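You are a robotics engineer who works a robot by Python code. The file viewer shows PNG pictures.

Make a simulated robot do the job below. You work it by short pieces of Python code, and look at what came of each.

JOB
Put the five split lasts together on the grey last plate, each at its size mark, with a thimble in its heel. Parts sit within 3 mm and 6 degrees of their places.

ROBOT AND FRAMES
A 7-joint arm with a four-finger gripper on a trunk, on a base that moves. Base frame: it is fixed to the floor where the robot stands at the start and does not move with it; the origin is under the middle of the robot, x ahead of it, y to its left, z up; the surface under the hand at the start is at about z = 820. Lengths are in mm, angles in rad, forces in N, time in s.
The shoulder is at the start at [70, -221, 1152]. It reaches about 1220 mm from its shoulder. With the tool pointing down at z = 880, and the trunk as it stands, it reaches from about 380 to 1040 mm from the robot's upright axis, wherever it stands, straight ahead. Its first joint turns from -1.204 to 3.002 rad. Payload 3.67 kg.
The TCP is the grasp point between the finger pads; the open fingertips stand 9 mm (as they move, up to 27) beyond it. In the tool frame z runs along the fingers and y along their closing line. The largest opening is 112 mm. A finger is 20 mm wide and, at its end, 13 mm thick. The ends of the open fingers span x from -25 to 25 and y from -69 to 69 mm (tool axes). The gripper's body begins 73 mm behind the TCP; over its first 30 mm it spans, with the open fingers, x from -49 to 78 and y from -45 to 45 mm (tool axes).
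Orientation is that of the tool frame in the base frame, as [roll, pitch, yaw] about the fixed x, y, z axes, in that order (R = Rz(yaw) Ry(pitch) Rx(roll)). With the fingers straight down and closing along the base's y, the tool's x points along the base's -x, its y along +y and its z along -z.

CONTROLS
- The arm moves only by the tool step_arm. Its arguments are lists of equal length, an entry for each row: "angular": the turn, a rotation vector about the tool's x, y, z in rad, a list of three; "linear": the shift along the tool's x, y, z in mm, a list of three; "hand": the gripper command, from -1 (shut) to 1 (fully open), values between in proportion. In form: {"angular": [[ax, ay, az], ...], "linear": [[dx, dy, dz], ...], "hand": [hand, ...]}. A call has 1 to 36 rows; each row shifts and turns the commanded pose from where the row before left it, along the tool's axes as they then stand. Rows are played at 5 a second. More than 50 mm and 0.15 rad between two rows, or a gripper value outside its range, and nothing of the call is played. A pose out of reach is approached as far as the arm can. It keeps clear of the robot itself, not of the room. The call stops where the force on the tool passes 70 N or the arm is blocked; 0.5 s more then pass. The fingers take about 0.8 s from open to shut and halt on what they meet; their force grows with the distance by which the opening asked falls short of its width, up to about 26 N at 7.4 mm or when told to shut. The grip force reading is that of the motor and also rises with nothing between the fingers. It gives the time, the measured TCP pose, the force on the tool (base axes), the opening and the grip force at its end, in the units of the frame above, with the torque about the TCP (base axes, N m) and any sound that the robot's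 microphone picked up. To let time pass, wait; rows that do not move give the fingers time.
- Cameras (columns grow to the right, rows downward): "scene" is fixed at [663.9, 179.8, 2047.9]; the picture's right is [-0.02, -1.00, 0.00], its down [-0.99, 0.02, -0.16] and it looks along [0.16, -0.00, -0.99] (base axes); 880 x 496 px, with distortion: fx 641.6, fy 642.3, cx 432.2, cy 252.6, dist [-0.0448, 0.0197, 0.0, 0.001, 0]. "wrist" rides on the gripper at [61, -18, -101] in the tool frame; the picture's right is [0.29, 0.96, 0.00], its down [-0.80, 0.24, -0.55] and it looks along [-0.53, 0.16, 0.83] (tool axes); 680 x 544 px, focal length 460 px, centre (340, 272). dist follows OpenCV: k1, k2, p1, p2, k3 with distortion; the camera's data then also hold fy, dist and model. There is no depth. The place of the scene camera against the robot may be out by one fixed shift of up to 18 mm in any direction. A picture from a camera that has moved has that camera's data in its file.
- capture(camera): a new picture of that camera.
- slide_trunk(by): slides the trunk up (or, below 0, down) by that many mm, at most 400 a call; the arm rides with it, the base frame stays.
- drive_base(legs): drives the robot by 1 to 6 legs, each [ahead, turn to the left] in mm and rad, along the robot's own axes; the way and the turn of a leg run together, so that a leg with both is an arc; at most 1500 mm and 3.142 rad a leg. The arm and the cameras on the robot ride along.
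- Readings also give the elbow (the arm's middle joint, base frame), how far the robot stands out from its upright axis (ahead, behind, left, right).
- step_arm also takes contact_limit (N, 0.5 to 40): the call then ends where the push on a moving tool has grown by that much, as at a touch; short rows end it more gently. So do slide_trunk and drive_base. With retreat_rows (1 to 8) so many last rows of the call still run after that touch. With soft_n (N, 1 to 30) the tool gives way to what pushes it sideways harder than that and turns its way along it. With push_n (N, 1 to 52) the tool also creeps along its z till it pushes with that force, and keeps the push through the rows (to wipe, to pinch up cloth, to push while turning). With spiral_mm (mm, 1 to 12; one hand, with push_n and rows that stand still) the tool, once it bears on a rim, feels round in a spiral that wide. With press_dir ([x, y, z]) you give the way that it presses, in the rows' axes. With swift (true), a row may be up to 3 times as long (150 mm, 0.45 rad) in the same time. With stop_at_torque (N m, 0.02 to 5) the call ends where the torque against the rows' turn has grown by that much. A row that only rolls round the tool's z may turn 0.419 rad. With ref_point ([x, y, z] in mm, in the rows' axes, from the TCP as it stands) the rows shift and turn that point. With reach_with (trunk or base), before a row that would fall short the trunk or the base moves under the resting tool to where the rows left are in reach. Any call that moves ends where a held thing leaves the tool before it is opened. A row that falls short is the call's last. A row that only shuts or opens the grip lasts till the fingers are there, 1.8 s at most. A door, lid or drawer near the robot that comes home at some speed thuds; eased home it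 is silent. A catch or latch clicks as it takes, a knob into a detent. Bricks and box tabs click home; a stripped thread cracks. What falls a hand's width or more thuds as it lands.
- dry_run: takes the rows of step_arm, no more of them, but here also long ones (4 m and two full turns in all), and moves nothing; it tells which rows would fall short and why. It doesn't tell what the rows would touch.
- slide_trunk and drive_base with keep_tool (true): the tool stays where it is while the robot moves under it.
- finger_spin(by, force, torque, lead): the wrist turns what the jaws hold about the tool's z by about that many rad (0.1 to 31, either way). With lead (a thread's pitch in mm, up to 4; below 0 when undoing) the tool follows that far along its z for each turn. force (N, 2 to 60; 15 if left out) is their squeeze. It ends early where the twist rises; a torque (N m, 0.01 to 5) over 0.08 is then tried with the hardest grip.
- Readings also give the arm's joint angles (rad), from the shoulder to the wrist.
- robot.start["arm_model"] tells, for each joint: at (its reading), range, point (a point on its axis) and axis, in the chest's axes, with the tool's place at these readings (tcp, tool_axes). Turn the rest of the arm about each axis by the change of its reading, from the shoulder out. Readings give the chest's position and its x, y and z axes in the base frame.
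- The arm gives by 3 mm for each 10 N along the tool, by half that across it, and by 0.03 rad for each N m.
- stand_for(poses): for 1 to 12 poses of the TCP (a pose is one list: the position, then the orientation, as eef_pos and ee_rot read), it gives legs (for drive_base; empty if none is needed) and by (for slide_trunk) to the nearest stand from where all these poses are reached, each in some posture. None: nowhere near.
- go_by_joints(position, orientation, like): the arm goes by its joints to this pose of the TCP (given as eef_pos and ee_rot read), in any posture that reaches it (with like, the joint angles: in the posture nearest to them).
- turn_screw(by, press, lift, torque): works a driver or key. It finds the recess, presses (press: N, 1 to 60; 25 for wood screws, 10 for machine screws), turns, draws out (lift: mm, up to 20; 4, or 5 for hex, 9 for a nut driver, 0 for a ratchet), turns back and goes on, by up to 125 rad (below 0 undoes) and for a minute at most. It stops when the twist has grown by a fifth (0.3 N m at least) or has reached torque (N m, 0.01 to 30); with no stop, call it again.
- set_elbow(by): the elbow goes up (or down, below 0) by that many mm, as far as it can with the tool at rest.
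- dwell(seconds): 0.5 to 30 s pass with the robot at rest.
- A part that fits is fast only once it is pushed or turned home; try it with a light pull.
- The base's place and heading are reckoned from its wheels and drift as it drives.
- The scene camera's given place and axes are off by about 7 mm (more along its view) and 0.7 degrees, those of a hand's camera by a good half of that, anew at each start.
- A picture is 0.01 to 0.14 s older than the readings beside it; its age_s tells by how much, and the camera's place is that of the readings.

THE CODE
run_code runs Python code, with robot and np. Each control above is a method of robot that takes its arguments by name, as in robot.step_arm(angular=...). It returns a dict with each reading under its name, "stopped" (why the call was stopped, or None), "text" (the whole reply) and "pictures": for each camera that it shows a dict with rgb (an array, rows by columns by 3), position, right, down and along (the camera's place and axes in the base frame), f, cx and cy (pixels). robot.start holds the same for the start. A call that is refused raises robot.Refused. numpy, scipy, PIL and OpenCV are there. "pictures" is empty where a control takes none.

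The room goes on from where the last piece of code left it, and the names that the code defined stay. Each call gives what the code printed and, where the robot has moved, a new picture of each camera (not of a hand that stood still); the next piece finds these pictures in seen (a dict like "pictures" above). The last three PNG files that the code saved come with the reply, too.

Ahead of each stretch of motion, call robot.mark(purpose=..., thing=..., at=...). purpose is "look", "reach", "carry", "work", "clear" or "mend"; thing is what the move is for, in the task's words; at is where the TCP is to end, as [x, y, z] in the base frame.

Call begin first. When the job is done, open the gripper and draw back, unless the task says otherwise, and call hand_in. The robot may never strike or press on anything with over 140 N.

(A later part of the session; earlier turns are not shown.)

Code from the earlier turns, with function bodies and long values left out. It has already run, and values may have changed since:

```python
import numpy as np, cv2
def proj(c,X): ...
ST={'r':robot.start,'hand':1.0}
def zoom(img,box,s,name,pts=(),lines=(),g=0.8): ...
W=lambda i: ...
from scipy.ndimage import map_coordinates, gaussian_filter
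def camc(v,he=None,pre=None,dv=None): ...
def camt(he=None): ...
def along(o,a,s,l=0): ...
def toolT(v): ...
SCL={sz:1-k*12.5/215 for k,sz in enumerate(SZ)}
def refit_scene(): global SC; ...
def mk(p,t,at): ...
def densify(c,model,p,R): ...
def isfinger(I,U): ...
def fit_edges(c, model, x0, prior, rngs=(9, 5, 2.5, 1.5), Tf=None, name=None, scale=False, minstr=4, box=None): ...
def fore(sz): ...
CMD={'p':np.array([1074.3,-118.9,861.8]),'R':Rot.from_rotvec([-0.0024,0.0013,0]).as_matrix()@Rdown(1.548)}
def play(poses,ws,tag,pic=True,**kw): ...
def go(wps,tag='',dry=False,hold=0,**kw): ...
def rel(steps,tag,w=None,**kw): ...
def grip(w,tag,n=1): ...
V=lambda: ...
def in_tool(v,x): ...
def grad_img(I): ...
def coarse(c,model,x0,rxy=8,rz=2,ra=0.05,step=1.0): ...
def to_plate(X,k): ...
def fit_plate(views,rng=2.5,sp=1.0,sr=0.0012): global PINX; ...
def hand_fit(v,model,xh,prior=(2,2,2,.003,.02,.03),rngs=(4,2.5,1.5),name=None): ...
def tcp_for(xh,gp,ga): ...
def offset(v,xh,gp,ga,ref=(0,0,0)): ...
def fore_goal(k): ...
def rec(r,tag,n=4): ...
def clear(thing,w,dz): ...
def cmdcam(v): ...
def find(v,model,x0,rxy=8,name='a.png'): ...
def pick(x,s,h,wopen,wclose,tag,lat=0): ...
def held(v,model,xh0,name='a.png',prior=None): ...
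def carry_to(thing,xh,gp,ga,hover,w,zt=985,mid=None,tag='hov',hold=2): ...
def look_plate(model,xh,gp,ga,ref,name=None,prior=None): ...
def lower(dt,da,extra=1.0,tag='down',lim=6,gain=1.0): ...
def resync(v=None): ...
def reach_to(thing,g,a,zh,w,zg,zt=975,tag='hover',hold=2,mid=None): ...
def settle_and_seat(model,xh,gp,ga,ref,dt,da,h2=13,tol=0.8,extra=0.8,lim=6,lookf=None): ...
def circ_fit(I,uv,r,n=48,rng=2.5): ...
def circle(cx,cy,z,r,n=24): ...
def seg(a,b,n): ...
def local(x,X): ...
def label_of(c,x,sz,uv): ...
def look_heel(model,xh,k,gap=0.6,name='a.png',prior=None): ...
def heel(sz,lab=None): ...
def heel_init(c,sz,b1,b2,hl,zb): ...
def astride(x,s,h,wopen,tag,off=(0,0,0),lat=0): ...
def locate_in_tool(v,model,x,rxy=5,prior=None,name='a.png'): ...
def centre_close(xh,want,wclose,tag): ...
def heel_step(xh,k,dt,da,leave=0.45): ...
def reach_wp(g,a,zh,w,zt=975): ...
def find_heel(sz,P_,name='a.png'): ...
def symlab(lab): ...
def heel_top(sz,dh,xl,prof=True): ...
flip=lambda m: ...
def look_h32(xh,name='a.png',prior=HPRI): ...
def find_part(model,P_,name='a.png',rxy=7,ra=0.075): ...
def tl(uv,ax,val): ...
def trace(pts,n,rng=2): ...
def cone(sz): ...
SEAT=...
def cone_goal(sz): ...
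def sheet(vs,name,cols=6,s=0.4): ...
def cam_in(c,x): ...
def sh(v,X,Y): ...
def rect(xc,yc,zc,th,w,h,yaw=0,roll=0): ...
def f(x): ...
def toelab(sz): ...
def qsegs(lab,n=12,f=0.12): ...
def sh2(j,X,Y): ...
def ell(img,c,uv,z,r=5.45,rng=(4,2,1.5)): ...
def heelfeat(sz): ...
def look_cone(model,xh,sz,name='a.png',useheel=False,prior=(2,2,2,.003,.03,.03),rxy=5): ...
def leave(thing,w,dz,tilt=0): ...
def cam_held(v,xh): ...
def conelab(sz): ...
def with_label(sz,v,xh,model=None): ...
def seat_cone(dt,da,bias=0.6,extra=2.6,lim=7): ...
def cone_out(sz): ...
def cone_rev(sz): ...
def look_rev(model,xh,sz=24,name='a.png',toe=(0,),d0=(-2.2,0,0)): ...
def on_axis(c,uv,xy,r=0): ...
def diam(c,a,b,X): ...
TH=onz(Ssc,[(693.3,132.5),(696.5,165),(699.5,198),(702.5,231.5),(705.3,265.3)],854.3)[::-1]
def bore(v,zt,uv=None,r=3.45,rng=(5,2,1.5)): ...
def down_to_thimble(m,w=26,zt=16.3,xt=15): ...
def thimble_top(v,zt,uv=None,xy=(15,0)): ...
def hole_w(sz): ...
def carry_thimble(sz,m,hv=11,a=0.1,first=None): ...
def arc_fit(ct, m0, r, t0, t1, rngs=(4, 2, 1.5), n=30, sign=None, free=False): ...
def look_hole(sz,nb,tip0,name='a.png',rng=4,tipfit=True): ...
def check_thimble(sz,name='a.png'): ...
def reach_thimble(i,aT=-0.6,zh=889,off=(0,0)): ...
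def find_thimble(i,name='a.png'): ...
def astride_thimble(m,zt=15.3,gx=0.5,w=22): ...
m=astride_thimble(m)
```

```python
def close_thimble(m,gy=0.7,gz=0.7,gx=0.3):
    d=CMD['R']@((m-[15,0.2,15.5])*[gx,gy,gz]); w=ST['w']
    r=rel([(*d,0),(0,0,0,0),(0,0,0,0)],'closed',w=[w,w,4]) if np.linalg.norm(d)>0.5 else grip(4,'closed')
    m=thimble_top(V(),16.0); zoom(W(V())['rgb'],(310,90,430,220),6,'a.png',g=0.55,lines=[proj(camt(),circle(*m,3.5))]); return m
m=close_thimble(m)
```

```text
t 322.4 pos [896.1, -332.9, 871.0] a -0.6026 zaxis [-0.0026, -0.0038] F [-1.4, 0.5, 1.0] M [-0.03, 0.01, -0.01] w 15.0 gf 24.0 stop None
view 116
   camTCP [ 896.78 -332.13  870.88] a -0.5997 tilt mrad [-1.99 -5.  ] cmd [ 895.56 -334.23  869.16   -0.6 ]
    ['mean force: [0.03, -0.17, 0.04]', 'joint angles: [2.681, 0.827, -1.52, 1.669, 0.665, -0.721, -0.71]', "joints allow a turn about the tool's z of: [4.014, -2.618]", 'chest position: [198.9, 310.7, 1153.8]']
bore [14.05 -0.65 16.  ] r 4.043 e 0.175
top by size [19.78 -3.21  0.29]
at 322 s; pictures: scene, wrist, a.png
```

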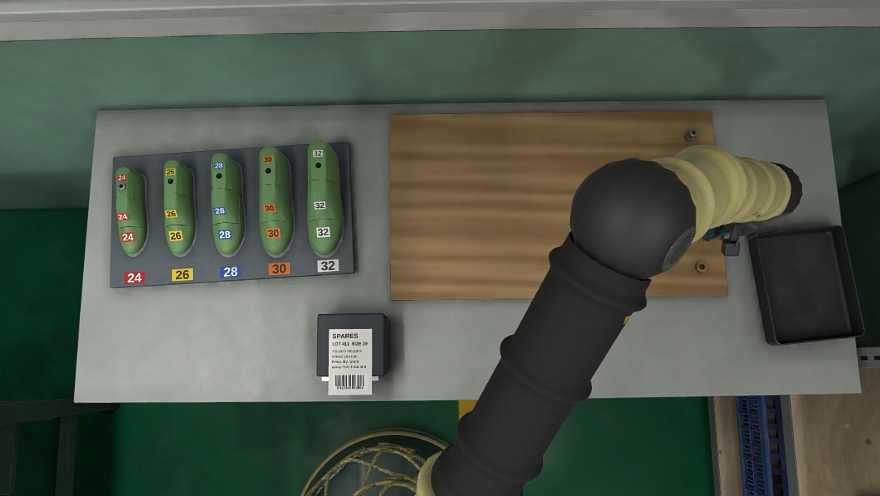

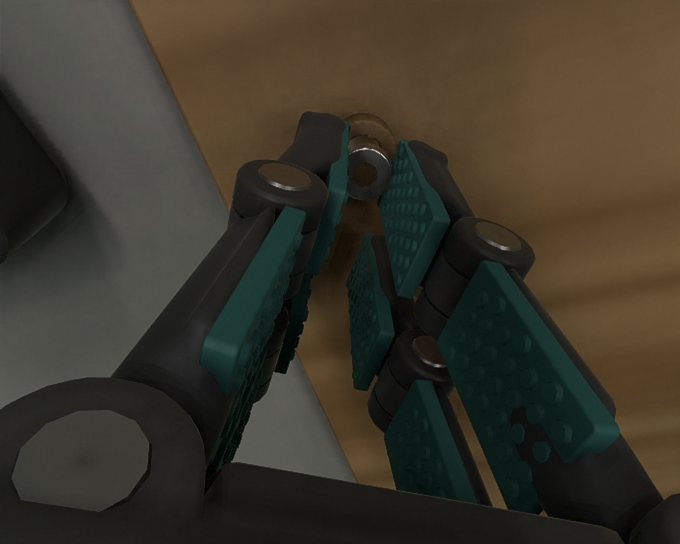

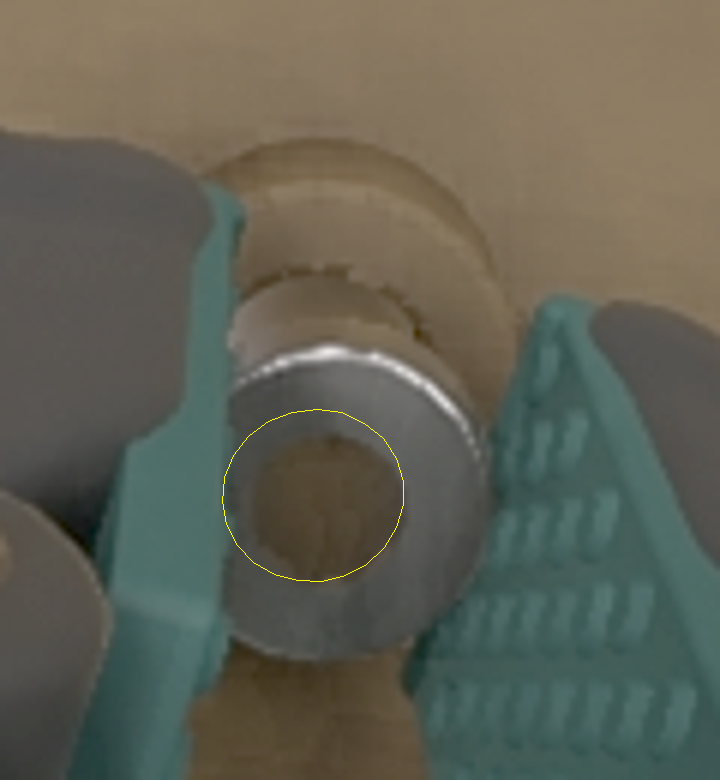

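```python
def thimble_top(v,zt,uv=None,xy=(14.3,0.2),rng=(3,1.5,1.5)):
    if uv is None:
        u=proj(camt(),[*xy,zt])[0]; best=None; ct=dict(camt(),rgb=W(v)['rgb'])
        for du in (-6,-3,0,3,6):
            for dv in (-8,-4,0,4,8):
                m,rr,e=ell(ct['rgb'],ct,u+[du,dv],zt,3.5,(2.5,1.5)); sc=e+0.5*abs(rr-3.5)
                if best is None or sc<best[0]: best=(sc,proj(ct,m)[0])
        uv=best[1]
    m,rr=bore(v,zt,uv,r=3.5,rng=rng); o=camt()['position']; m=o+(m-o)*3.5/rr; print('top by size',m); return m
m=thimble_top(V(),16.3); mt=m.copy()
r=carry_thimble(26,np.r_[m[:2],m[2]-2],hv=10)
m=thimble_top(V(),16.3); hh,tip=look_hole(26,28,np.r_[m[:2]+[0.3,-0.4],mt[2]+22.3],rng=6)
```

```text
bore [13.63  0.18 16.3 ] r 3.436 e 0.056
top by size [12.82  0.55 18.5 ]
t 329.1 pos [1018.3, 667.3, 949.7] a 0.0996 zaxis [0.0003, -0.0026] F [-0.3, 0.5, -0.1] M [-0.01, -0.02, 0.0] w 15.0 gf 24.2 stop None
view 117
   camTCP [1018.49  666.24  950.82] a 0.0997 tilt mrad [-0.82 -5.36] cmd [1019.92  667.99  950.24    0.1 ]
    ['mean force: [0.11, 0.05, -0.1]', 'joint angles: [2.239, -0.206, -0.438, 1.504, 0.599, -0.908, 0.115]', "joints allow a turn about the tool's z of: [1.571, -4.189]", 'chest position: [184.7, 327.6, 1153.1]']
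bore [13.46  0.15 16.3 ] r 3.483 e 0.027
top by size [13.25  0.25 16.88]
coarse [ 0.06 -1.   -1.    1.    0.  ]
fit [986.75 572.81 840.13] rot [0.0001, 0.0011, 0.0449] scale 1.0000 n 48 inl 48 med 0.11 sd [0.2  0.23 0.37 1.96 1.93 2.38]
h0 [11.75  1.09 51.26]
arc [11.95  1.26 51.26] n 30 med 0.016
arc [13.36  0.85 40.8 ] n 30 med 0.033
offset [-1.4   0.4  10.46]
at 329 s; pictures: scene, wrist, a.png
```

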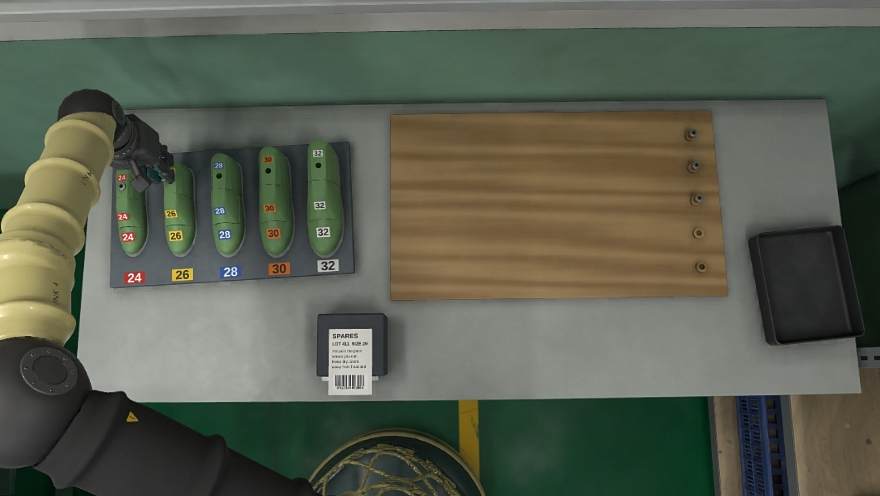

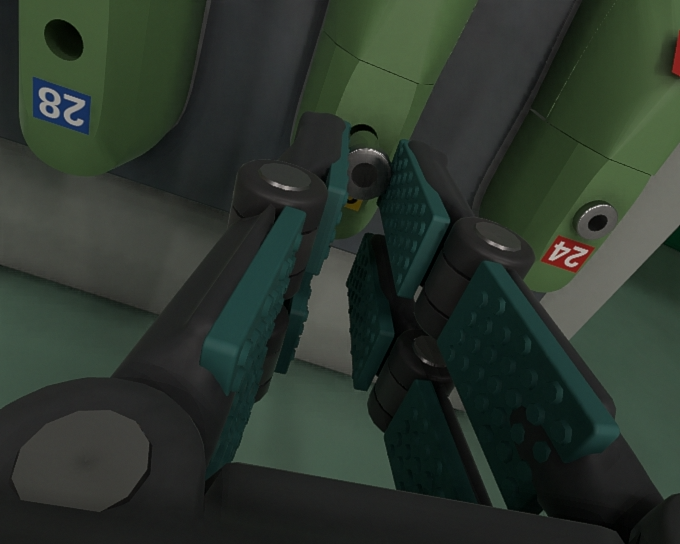

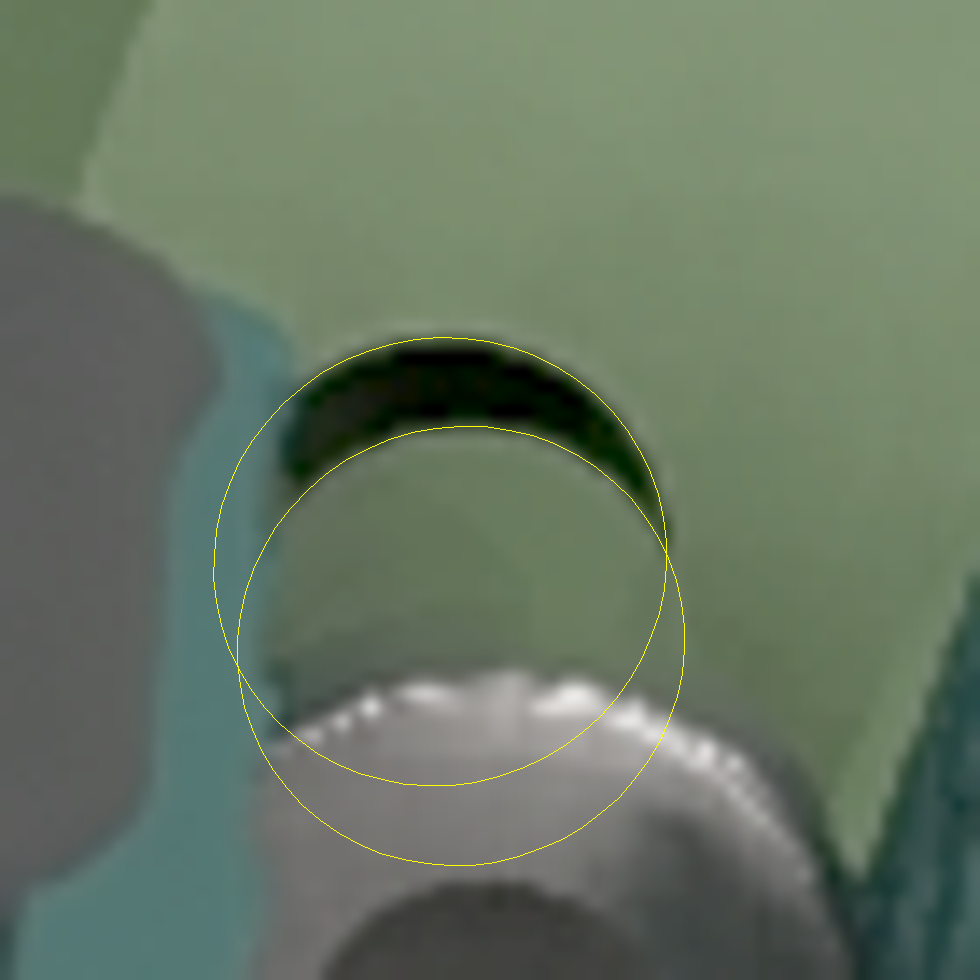

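```python
def at_depth(X,z): o=camt()['position']; return o+(X-o)*(z-o[2])/(X[2]-o[2])
def over_hole(hh,tip,gap=3.8):
    d=CMD['R']@(hh-tip-[0,0,gap]); return rel([(d[0],d[1],d[2]*0.6,0),(0,0,d[2]*0.4,0),(0,0,0,0)],'hov2')
tip=at_depth(tip,m[2]+21.8); print(tip)
r=over_hole(hh,tip)
hh,_=look_hole(26,28,tip,tipfit=False,rng=3)
```

```text
[14.    0.55 38.68]
t 329.8 pos [1019.5, 668.2, 942.5] a 0.0996 zaxis [0.0003, -0.0026] F [0.0, 0.5, 0.5] M [-0.05, -0.03, -0.02] w 15.0 gf 24.4 stop None
view 118
   camTCP [1018.7   668.47  941.8 ] a 0.1004 tilt mrad [-1.58 -4.41] cmd [1021.88  668.9   941.46    0.1 ]
    ['joint angles: [2.225, -0.202, -0.435, 1.497, 0.6, -0.899, 0.117]', "joints allow a turn about the tool's z of: [1.745, -4.189]", 'chest position: [184.6, 327.7, 1153.1]']
coarse [ 0.06 -2.    0.    0.    0.  ]
fit [985.71 573.58 839.79] rot [0.0001, 0.0011, 0.0452] scale 1.0000 n 48 inl 48 med 0.09 sd [0.19 0.23 0.33 1.95 1.92 2.31]
h0 [13.11 -0.33 42.59]
arc [13.41 -0.09 42.59] n 27 med 0.029
offset [-0.6  -0.64  3.91]
at 330 s; pictures: scene, wrist, a.png
```

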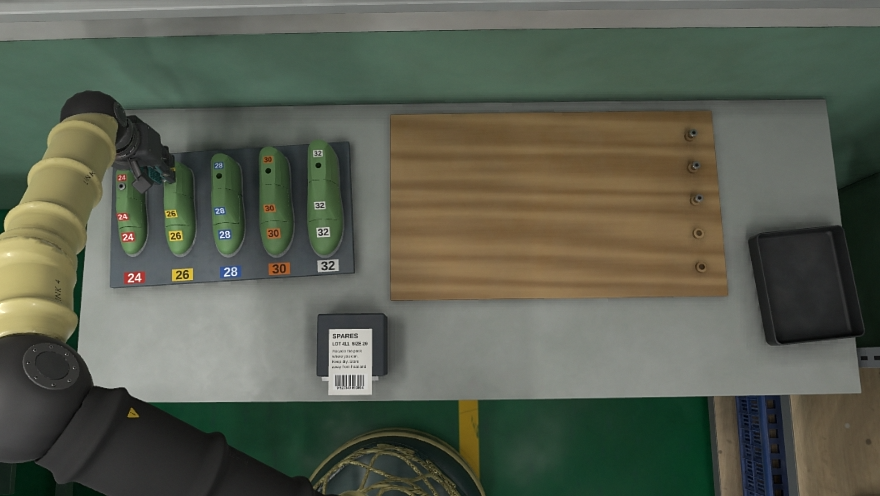

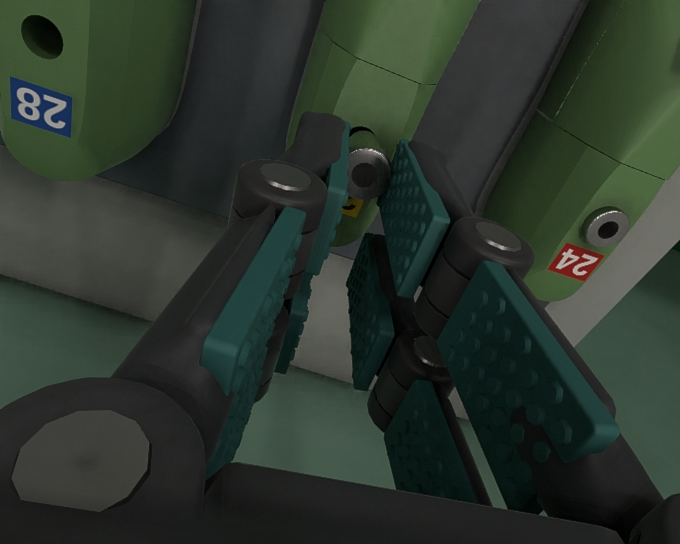

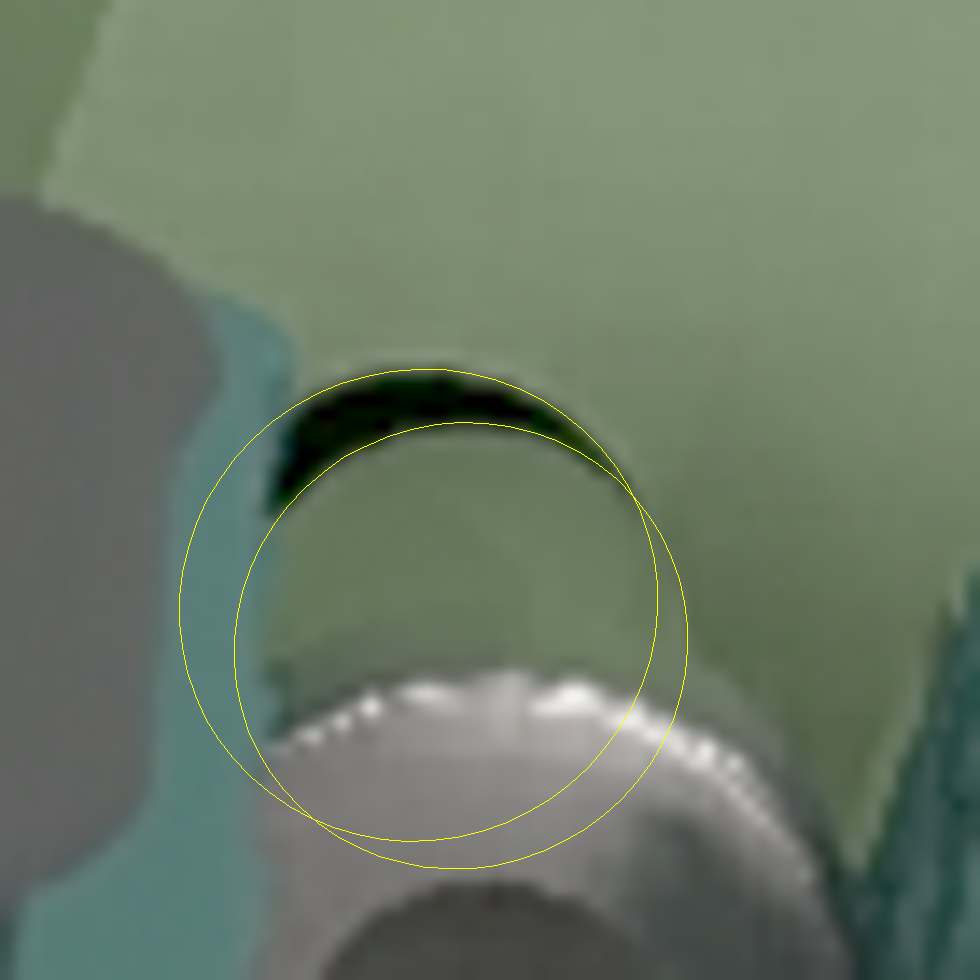

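```python
def insert(hh,tip,gain=1.0,lim=4.5):
    o=(hh-tip)*gain; d=CMD['R']@np.array([o[0],o[1],0]); D=hh[2]-21.4+0.8-5.4-2.0; n=int(np.ceil(D/3.8))
    z0=CMD['p'][2]; r=rel([(d[0],d[1],-1.2,0),(0,0,-1.9,0),(0,0,-2.3,0)]+[(0,0,-D/n,0)]*n+[(0,0,-2.0,0)],'insert',contact_limit=lim)
    zoom(W(V())['rgb'],(300,60,440,220),6,'a.png',g=0.55); return r
r=insert(hh,tip); print('heel top in tool z',toolT(V())[0][2]-hole_w(26)[2])
```

```text
t 331.7 pos [1021.5, 668.1, 922.1] a 0.0986 zaxis [-0.0008, -0.0017] F [-0.4, 0.1, 1.3] M [-0.01, 0.02, 0.0] w 15.0 gf 23.6 stop None
view 119
   camTCP [1020.2   669.78  921.43] a 0.0995 tilt mrad [-1.77 -2.88] cmd [1022.54  668.33  919.47    0.1 ]
    ['joint angles: [2.201, -0.194, -0.426, 1.494, 0.604, -0.874, 0.115]', "joints allow a turn about the tool's z of: [3.142, -4.189]", 'chest position: [184.5, 327.7, 1153.1]']
heel top in tool z 21.684470279283232
at 332 s; pictures: scene, wrist, a.png
```

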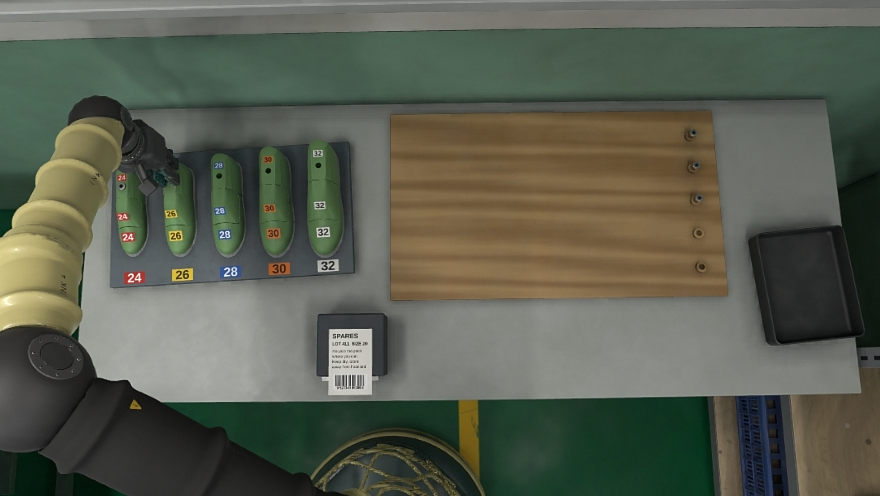

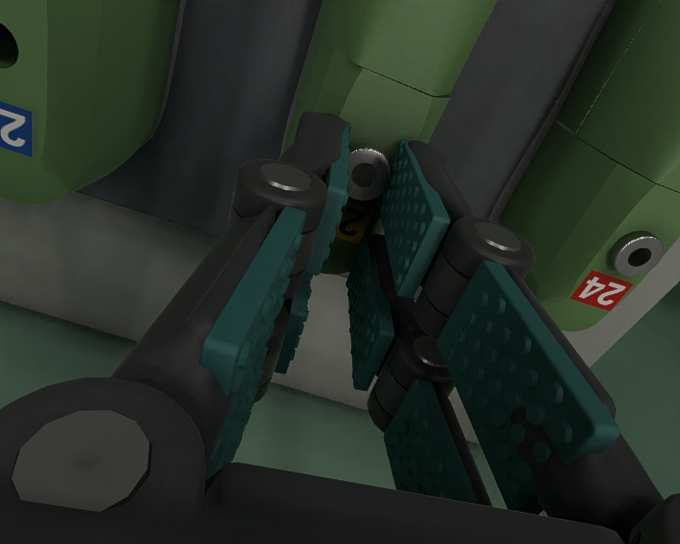

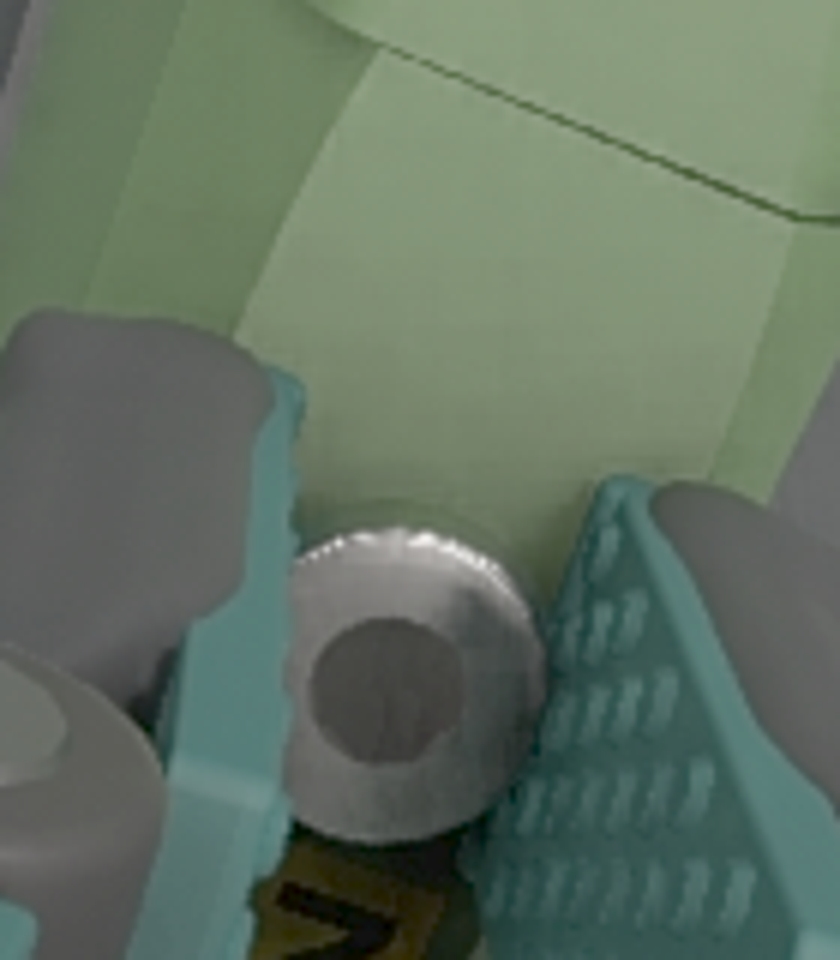

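```python
def let_go(sz):
    mk('clear','thimble for last %d'%sz,CMD['p']+[0,0,20]); ST['nopic']=True
    r=rel([(0,0,1.2,0),(0,0,7,0),(0,0,14,0)],'clear',w=28); ST['nopic']=False; return r
r=let_go(26)
m=reach_thimble(2)
```

```text
t 332.8 pos [1022.2, 669.8, 942.5] a 0.0986 zaxis [-0.0008, -0.0017] F [-0.3, -0.4, -0.5] M [0.0, 0.01, -0.02] w 27.4 gf 0.1 stop None
    ['joint angles: [2.227, -0.199, -0.429, 1.496, 0.592, -0.899, 0.124]', "joints allow a turn about the tool's z of: [1.745, -4.189]", 'chest position: [184.8, 327.8, 1153.0]']
t 339.7 pos [963.2, -338.0, 891.4] a -0.5986 zaxis [0.0013, -0.0052] F [-1.0, 0.0, -0.2] M [0.05, 0.03, -0.01] w 27.4 gf 0.1 stop None
view 121
   camTCP [ 963.87 -338.43  891.69] a -0.5979 tilt mrad [ 2.49 -2.14] cmd [ 961.29 -336.46  889.     -0.6 ]
    ['mean force: [-0.04, 0.15, 0.12]', 'joint angles: [2.697, 0.824, -1.466, 1.55, 0.531, -0.778, -0.534]', "joints allow a turn about the tool's z of: [3.84, -2.618]", 'chest position: [205.9, 303.5, 1155.5]']
bore [17.27  1.87 37.33] r 3.558 e 0.015
top by size [17.91  1.51 35.08]
by readings z 37.33307367699348 world [ 950.01 -327.17  856.56]
at 340 s; pictures: scene, wrist, a.png
```

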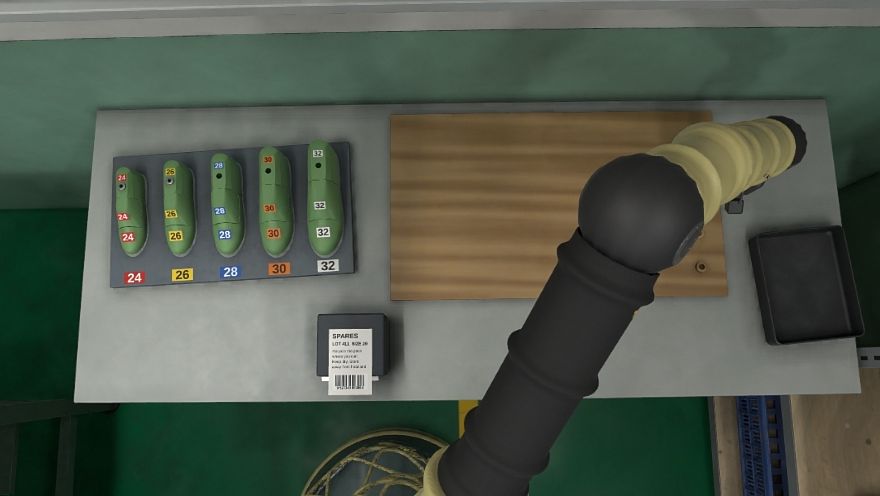

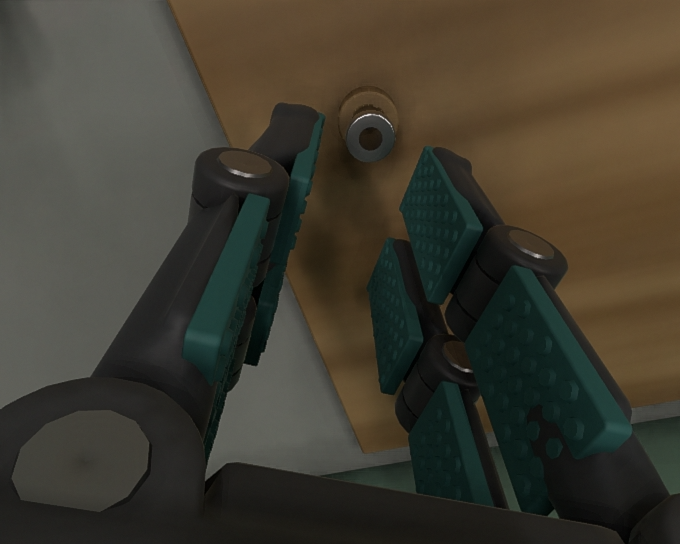

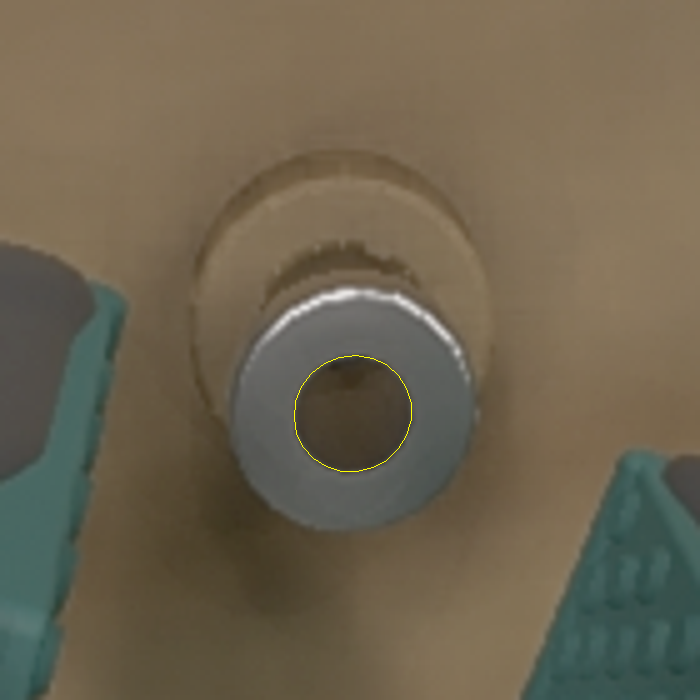

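```python
m=astride_thimble(m-[0,0.6,0.5])
```

```text
t 341.8 pos [961.2, -333.9, 872.7] a -0.6026 zaxis [0.0004, -0.0047] F [0.2, -0.2, 0.4] M [-0.01, 0.02, -0.02] w 22.0 gf 0.1 stop None
view 122
   camTCP [ 960.48 -333.1   872.83] a -0.6016 tilt mrad [ 1.3  -2.59] cmd [ 960.5  -335.05  869.72   -0.6 ]
    ['mean force: [0.2, 0.32, -0.11]', 'joint angles: [2.69, 0.845, -1.447, 1.553, 0.532, -0.752, -0.532]', "joints allow a turn about the tool's z of: [3.84, -2.793]", 'chest position: [204.8, 305.5, 1153.9]']
bore [13.47 -0.25 16.  ] r 3.484 e 0.017
top by size [13.28 -0.16 16.52]
at 342 s; pictures: scene, wrist
```

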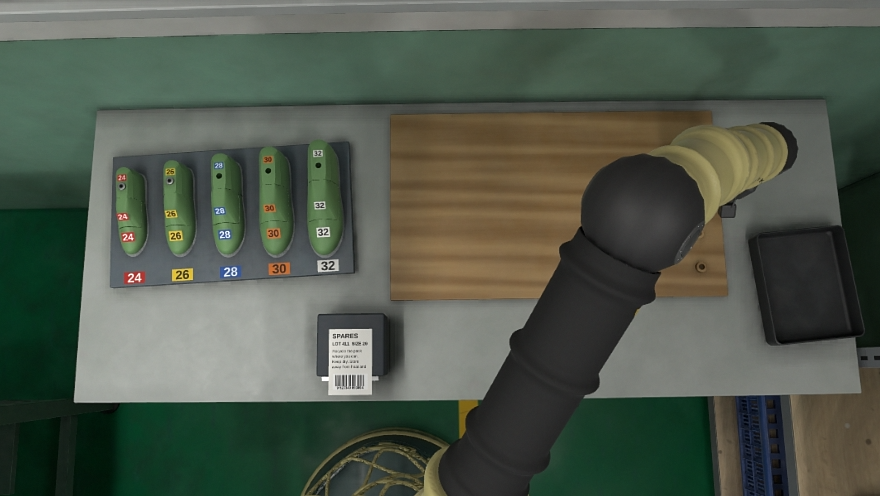

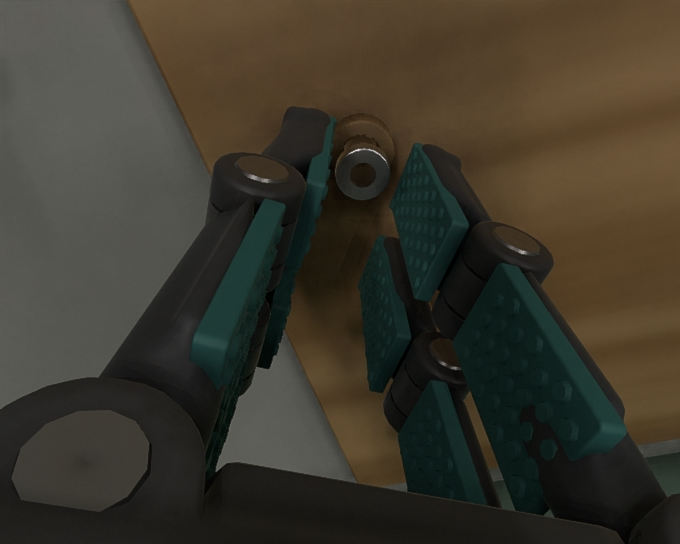

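```python
r=grip(4,'t3 closed'); m=thimble_top(V(),16.0); zoom(W(V())['rgb'],(310,90,430,220),6,'a.png',g=0.55,lines=[proj(camt(),circle(*m,3.5))])
```

```text
t 342.3 pos [961.3, -334.2, 872.9] a -0.6036 zaxis [-0.0017, -0.0007] F [0.4, 0.3, 0.0] M [0.03, 0.01, 0.03] w 15.2 gf 25.8 stop None
view 123
   camTCP [ 960.66 -333.43  873.07] a -0.6033 tilt mrad [ 0.46 -1.95] cmd [ 960.5  -335.05  869.72   -0.6 ]
    ['mean force: [-0.08, 0.09, 0.26]', 'joint angles: [2.688, 0.848, -1.447, 1.55, 0.532, -0.756, -0.529]', "joints allow a turn about the tool's z of: [3.84, -2.793]", 'chest position: [204.0, 306.1, 1154.1]']
bore [13.83 -0.02 16.  ] r 3.433 e 0.028
top by size [12.99  0.36 18.28]
at 342 s; pictures: scene, wrist, a.png
```

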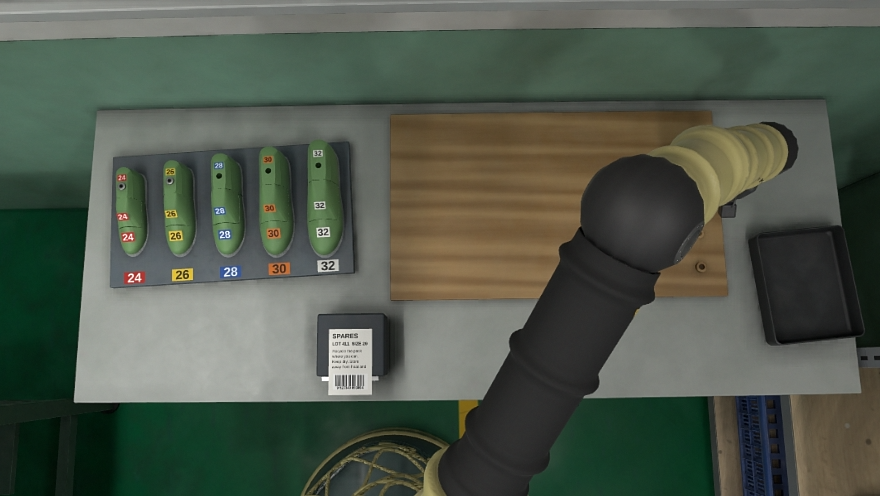

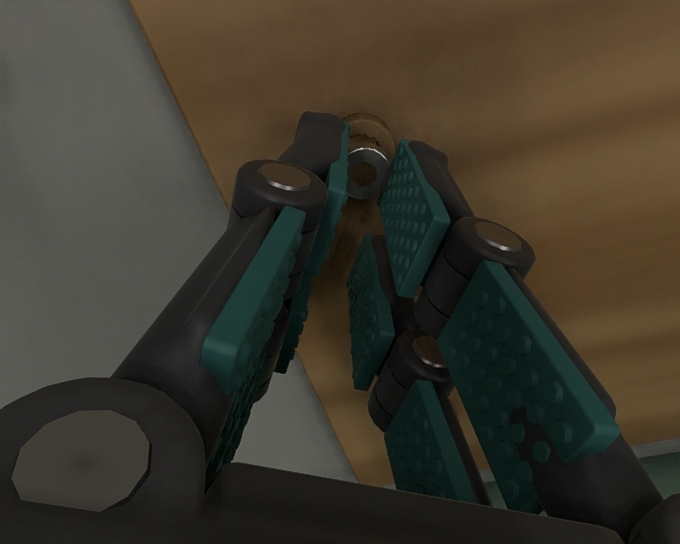

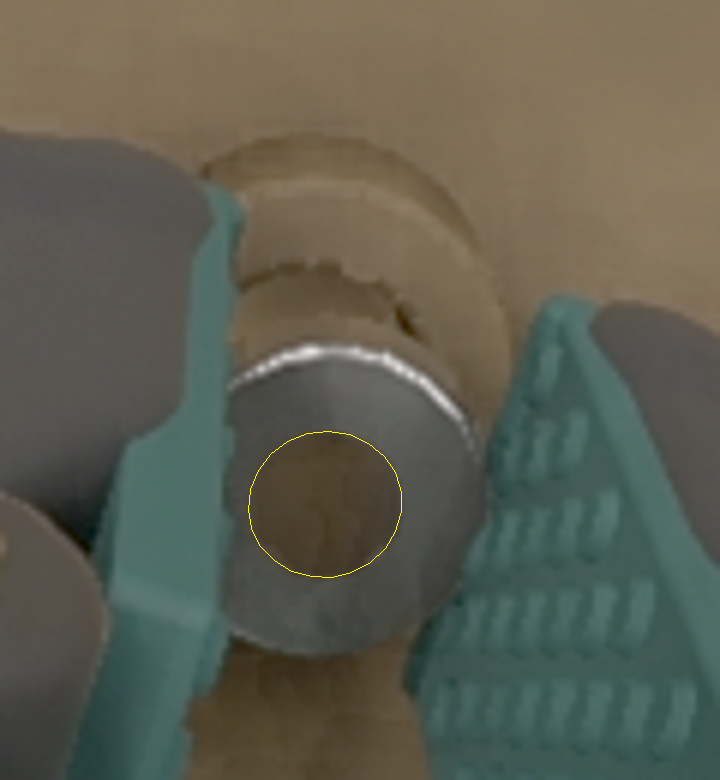

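```python
mt=np.array([14.0,0.2,16.8])
r=carry_thimble(28,mt+[0.9,0,-2],hv=9)
m=thimble_top(V(),16.3); hh,tip=look_hole(28,30,np.r_[m[:2]+[0.5,-0.2],(m[2]+mt[2])/2+21.8],rng=6)
```

```text
t 348.9 pos [1026.0, 574.8, 953.0] a 0.0996 zaxis [-0.002, 0.0004] F [-0.5, 0.2, -1.2] M [0.03, -0.02, 0.0] w 15.2 gf 25.2 stop None
view 124
   camTCP [1026.95  574.82  953.79] a 0.1002 tilt mrad [-0.14  0.11] cmd [1026.79  576.29  951.73    0.1 ]
    ['mean force: [0.0, 0.06, 0.02]', 'joint angles: [2.285, -0.155, -0.506, 1.635, 0.644, -0.859, -0.054]', "joints allow a turn about the tool's z of: [3.316, -4.189]", 'chest position: [185.2, 327.6, 1152.4]']
bore [13.64  0.12 16.3 ] r 3.506 e 0.044
top by size [13.72  0.09 16.09]
coarse [ 0.06  0.    0.   -1.    0.  ]
fit [991.45 481.09 840.02] rot [-0.0005, 0.0001, 0.0285] scale 1.0000 n 46 inl 46 med 0.16 sd [0.2  0.24 0.37 1.96 1.93 2.27]
h0 [14.63  1.83 50.15]
arc [15.04  0.39 50.15] n 30 med 0.021
arc [14.25 -0.39 38.24] n 30 med 0.048
offset [ 0.79  0.78 11.9 ]
at 349 s; pictures: scene, wrist, a.png
```

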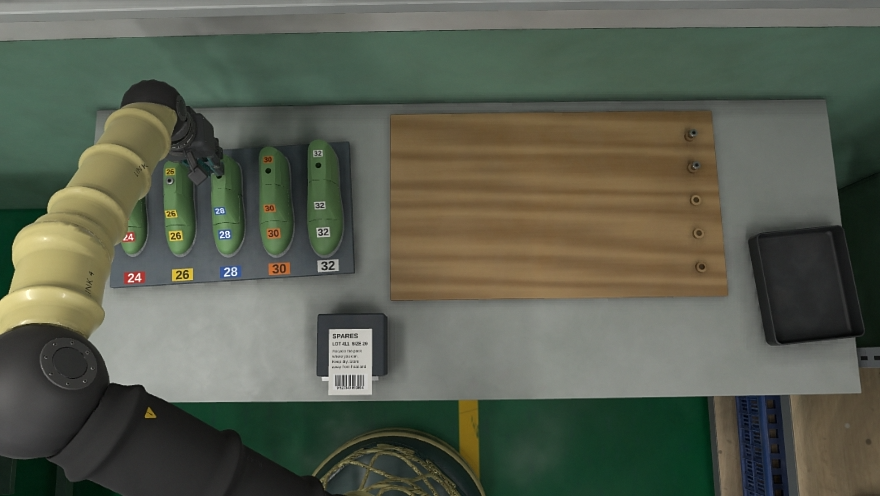

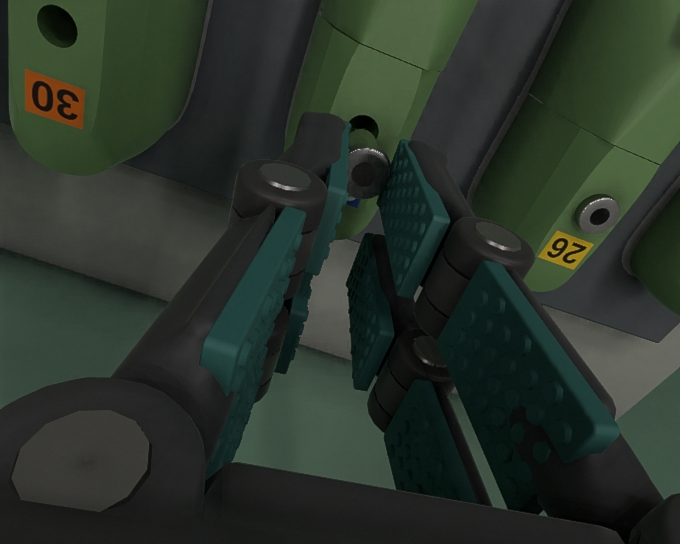

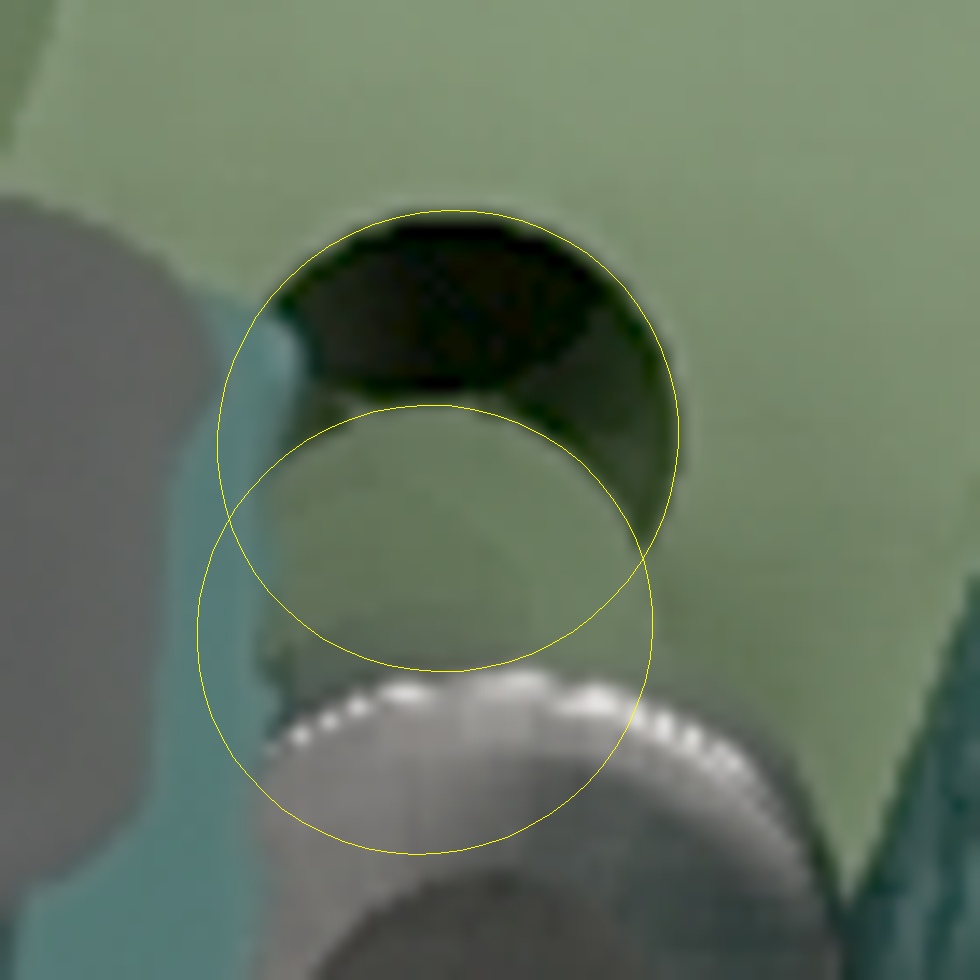

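```python
r=over_hole(hh-[0.1,0.7,0.5],tip)
hh,tip=look_hole(28,30,tip,tipfit=True,rng=3)
```

```text
t 349.5 pos [1025.6, 575.2, 944.9] a 0.0996 zaxis [-0.002, 0.0004] F [-0.8, 0.4, -0.5] M [-0.01, 0.03, -0.03] w 15.2 gf 26.0 stop None
view 125
   camTCP [1025.43  573.58  945.45] a 0.1012 tilt mrad [-0.05 -1.87] cmd [1026.1   576.3   944.12    0.1 ]
    ['joint angles: [2.279, -0.154, -0.501, 1.642, 0.646, -0.846, -0.058]', "joints allow a turn about the tool's z of: [3.316, -4.189]", 'chest position: [185.4, 327.7, 1152.4]']
coarse [0.06 0.   0.   0.   0.  ]
fit [991.71 480.08 839.62] rot [-0.0005, 0.0005, 0.0292] scale 1.0000 n 48 inl 48 med 0.14 sd [0.2  0.23 0.33 1.95 1.91 2.23]
h0 [12.84  1.99 42.2 ]
arc [13.4   0.45 42.2 ] n 30 med 0.026
arc [14.14 -0.19 38.24] n 30 med 0.027
offset [-0.74  0.64  3.96]
at 350 s; pictures: scene, wrist, a.png
```

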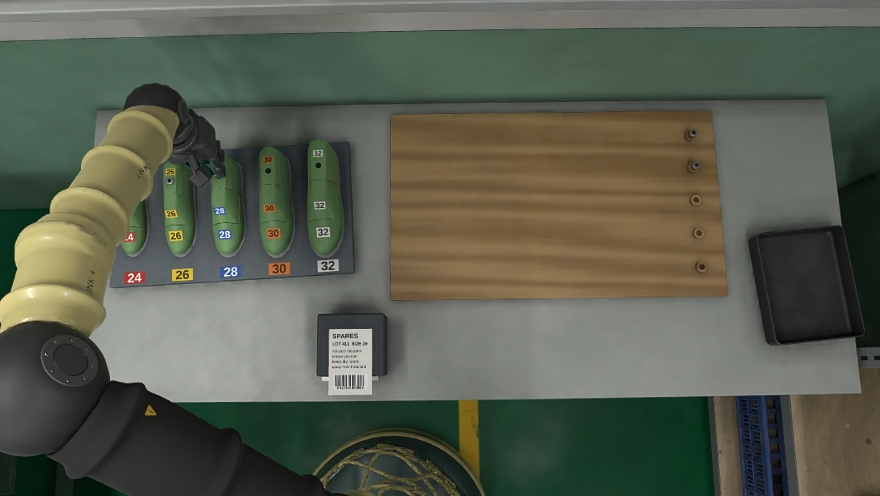

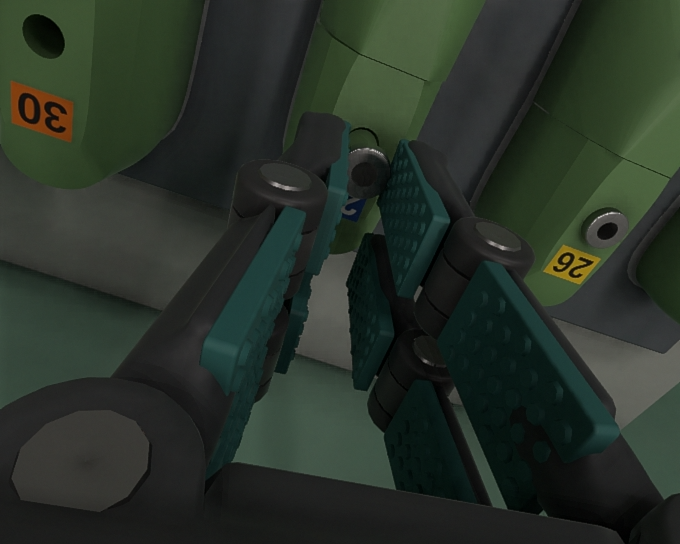

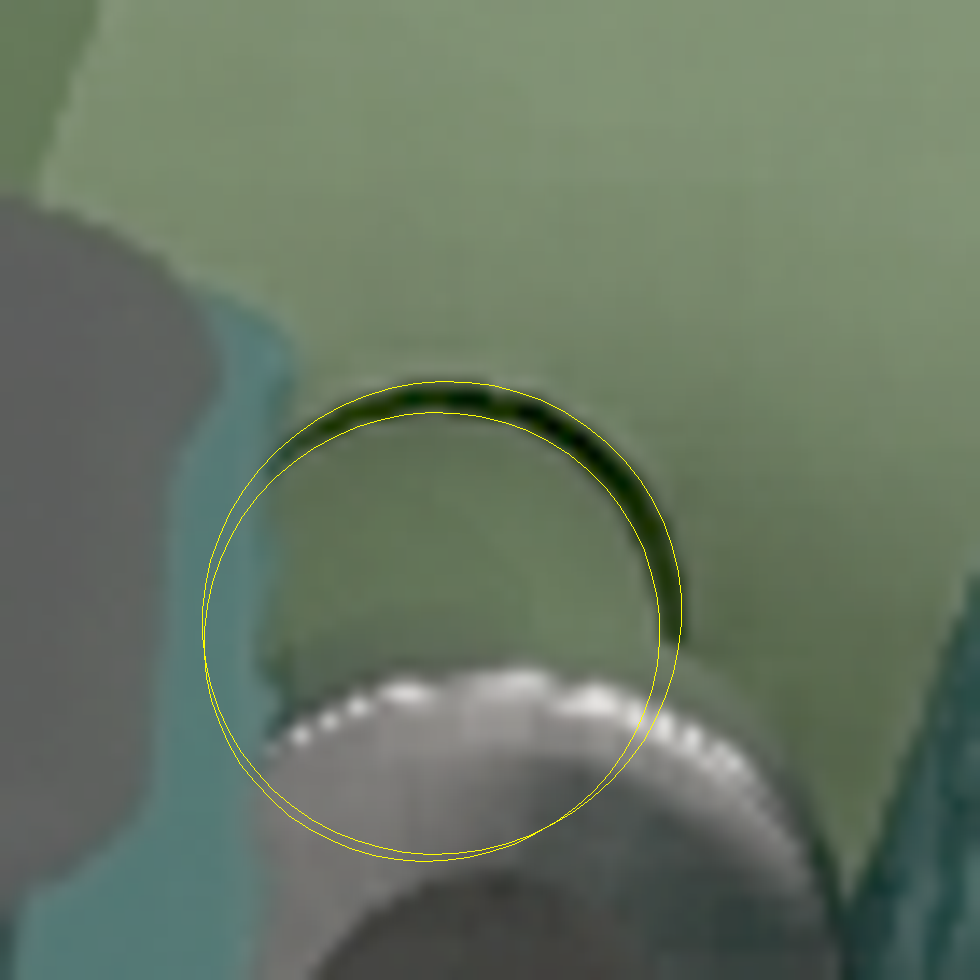

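```python
r=insert(hh-[0.15,0,0],tip); print('heel top in tool z',toolT(V())[0][2]-hole_w(28)[2])
```

```text
t 351.9 pos [1026.2, 577.9, 926.1] a 0.0996 zaxis [-0.0039, -0.001] F [-0.2, -1.3, 1.3] M [-0.06, 0.02, 0.02] w 15.2 gf 25.8 stop stopped in row 8: the force on the tool changed by as much as was asked; the commanded pose now lies on the row's line, as far along as the tool got
view 126
   camTCP [1026.04  576.49  924.7 ] a 0.1001 tilt mrad [-1.19 -1.12] cmd [1026.92  577.02  922.52    0.1 ]
    ['joint angles: [2.248, -0.154, -0.497, 1.634, 0.665, -0.827, -0.066]', "joints allow a turn about the tool's z of: [3.316, -4.189]", 'chest position: [185.1, 327.5, 1152.9]']
heel top in tool z 20.77456755790729
at 352 s; pictures: scene, wrist, a.png
```

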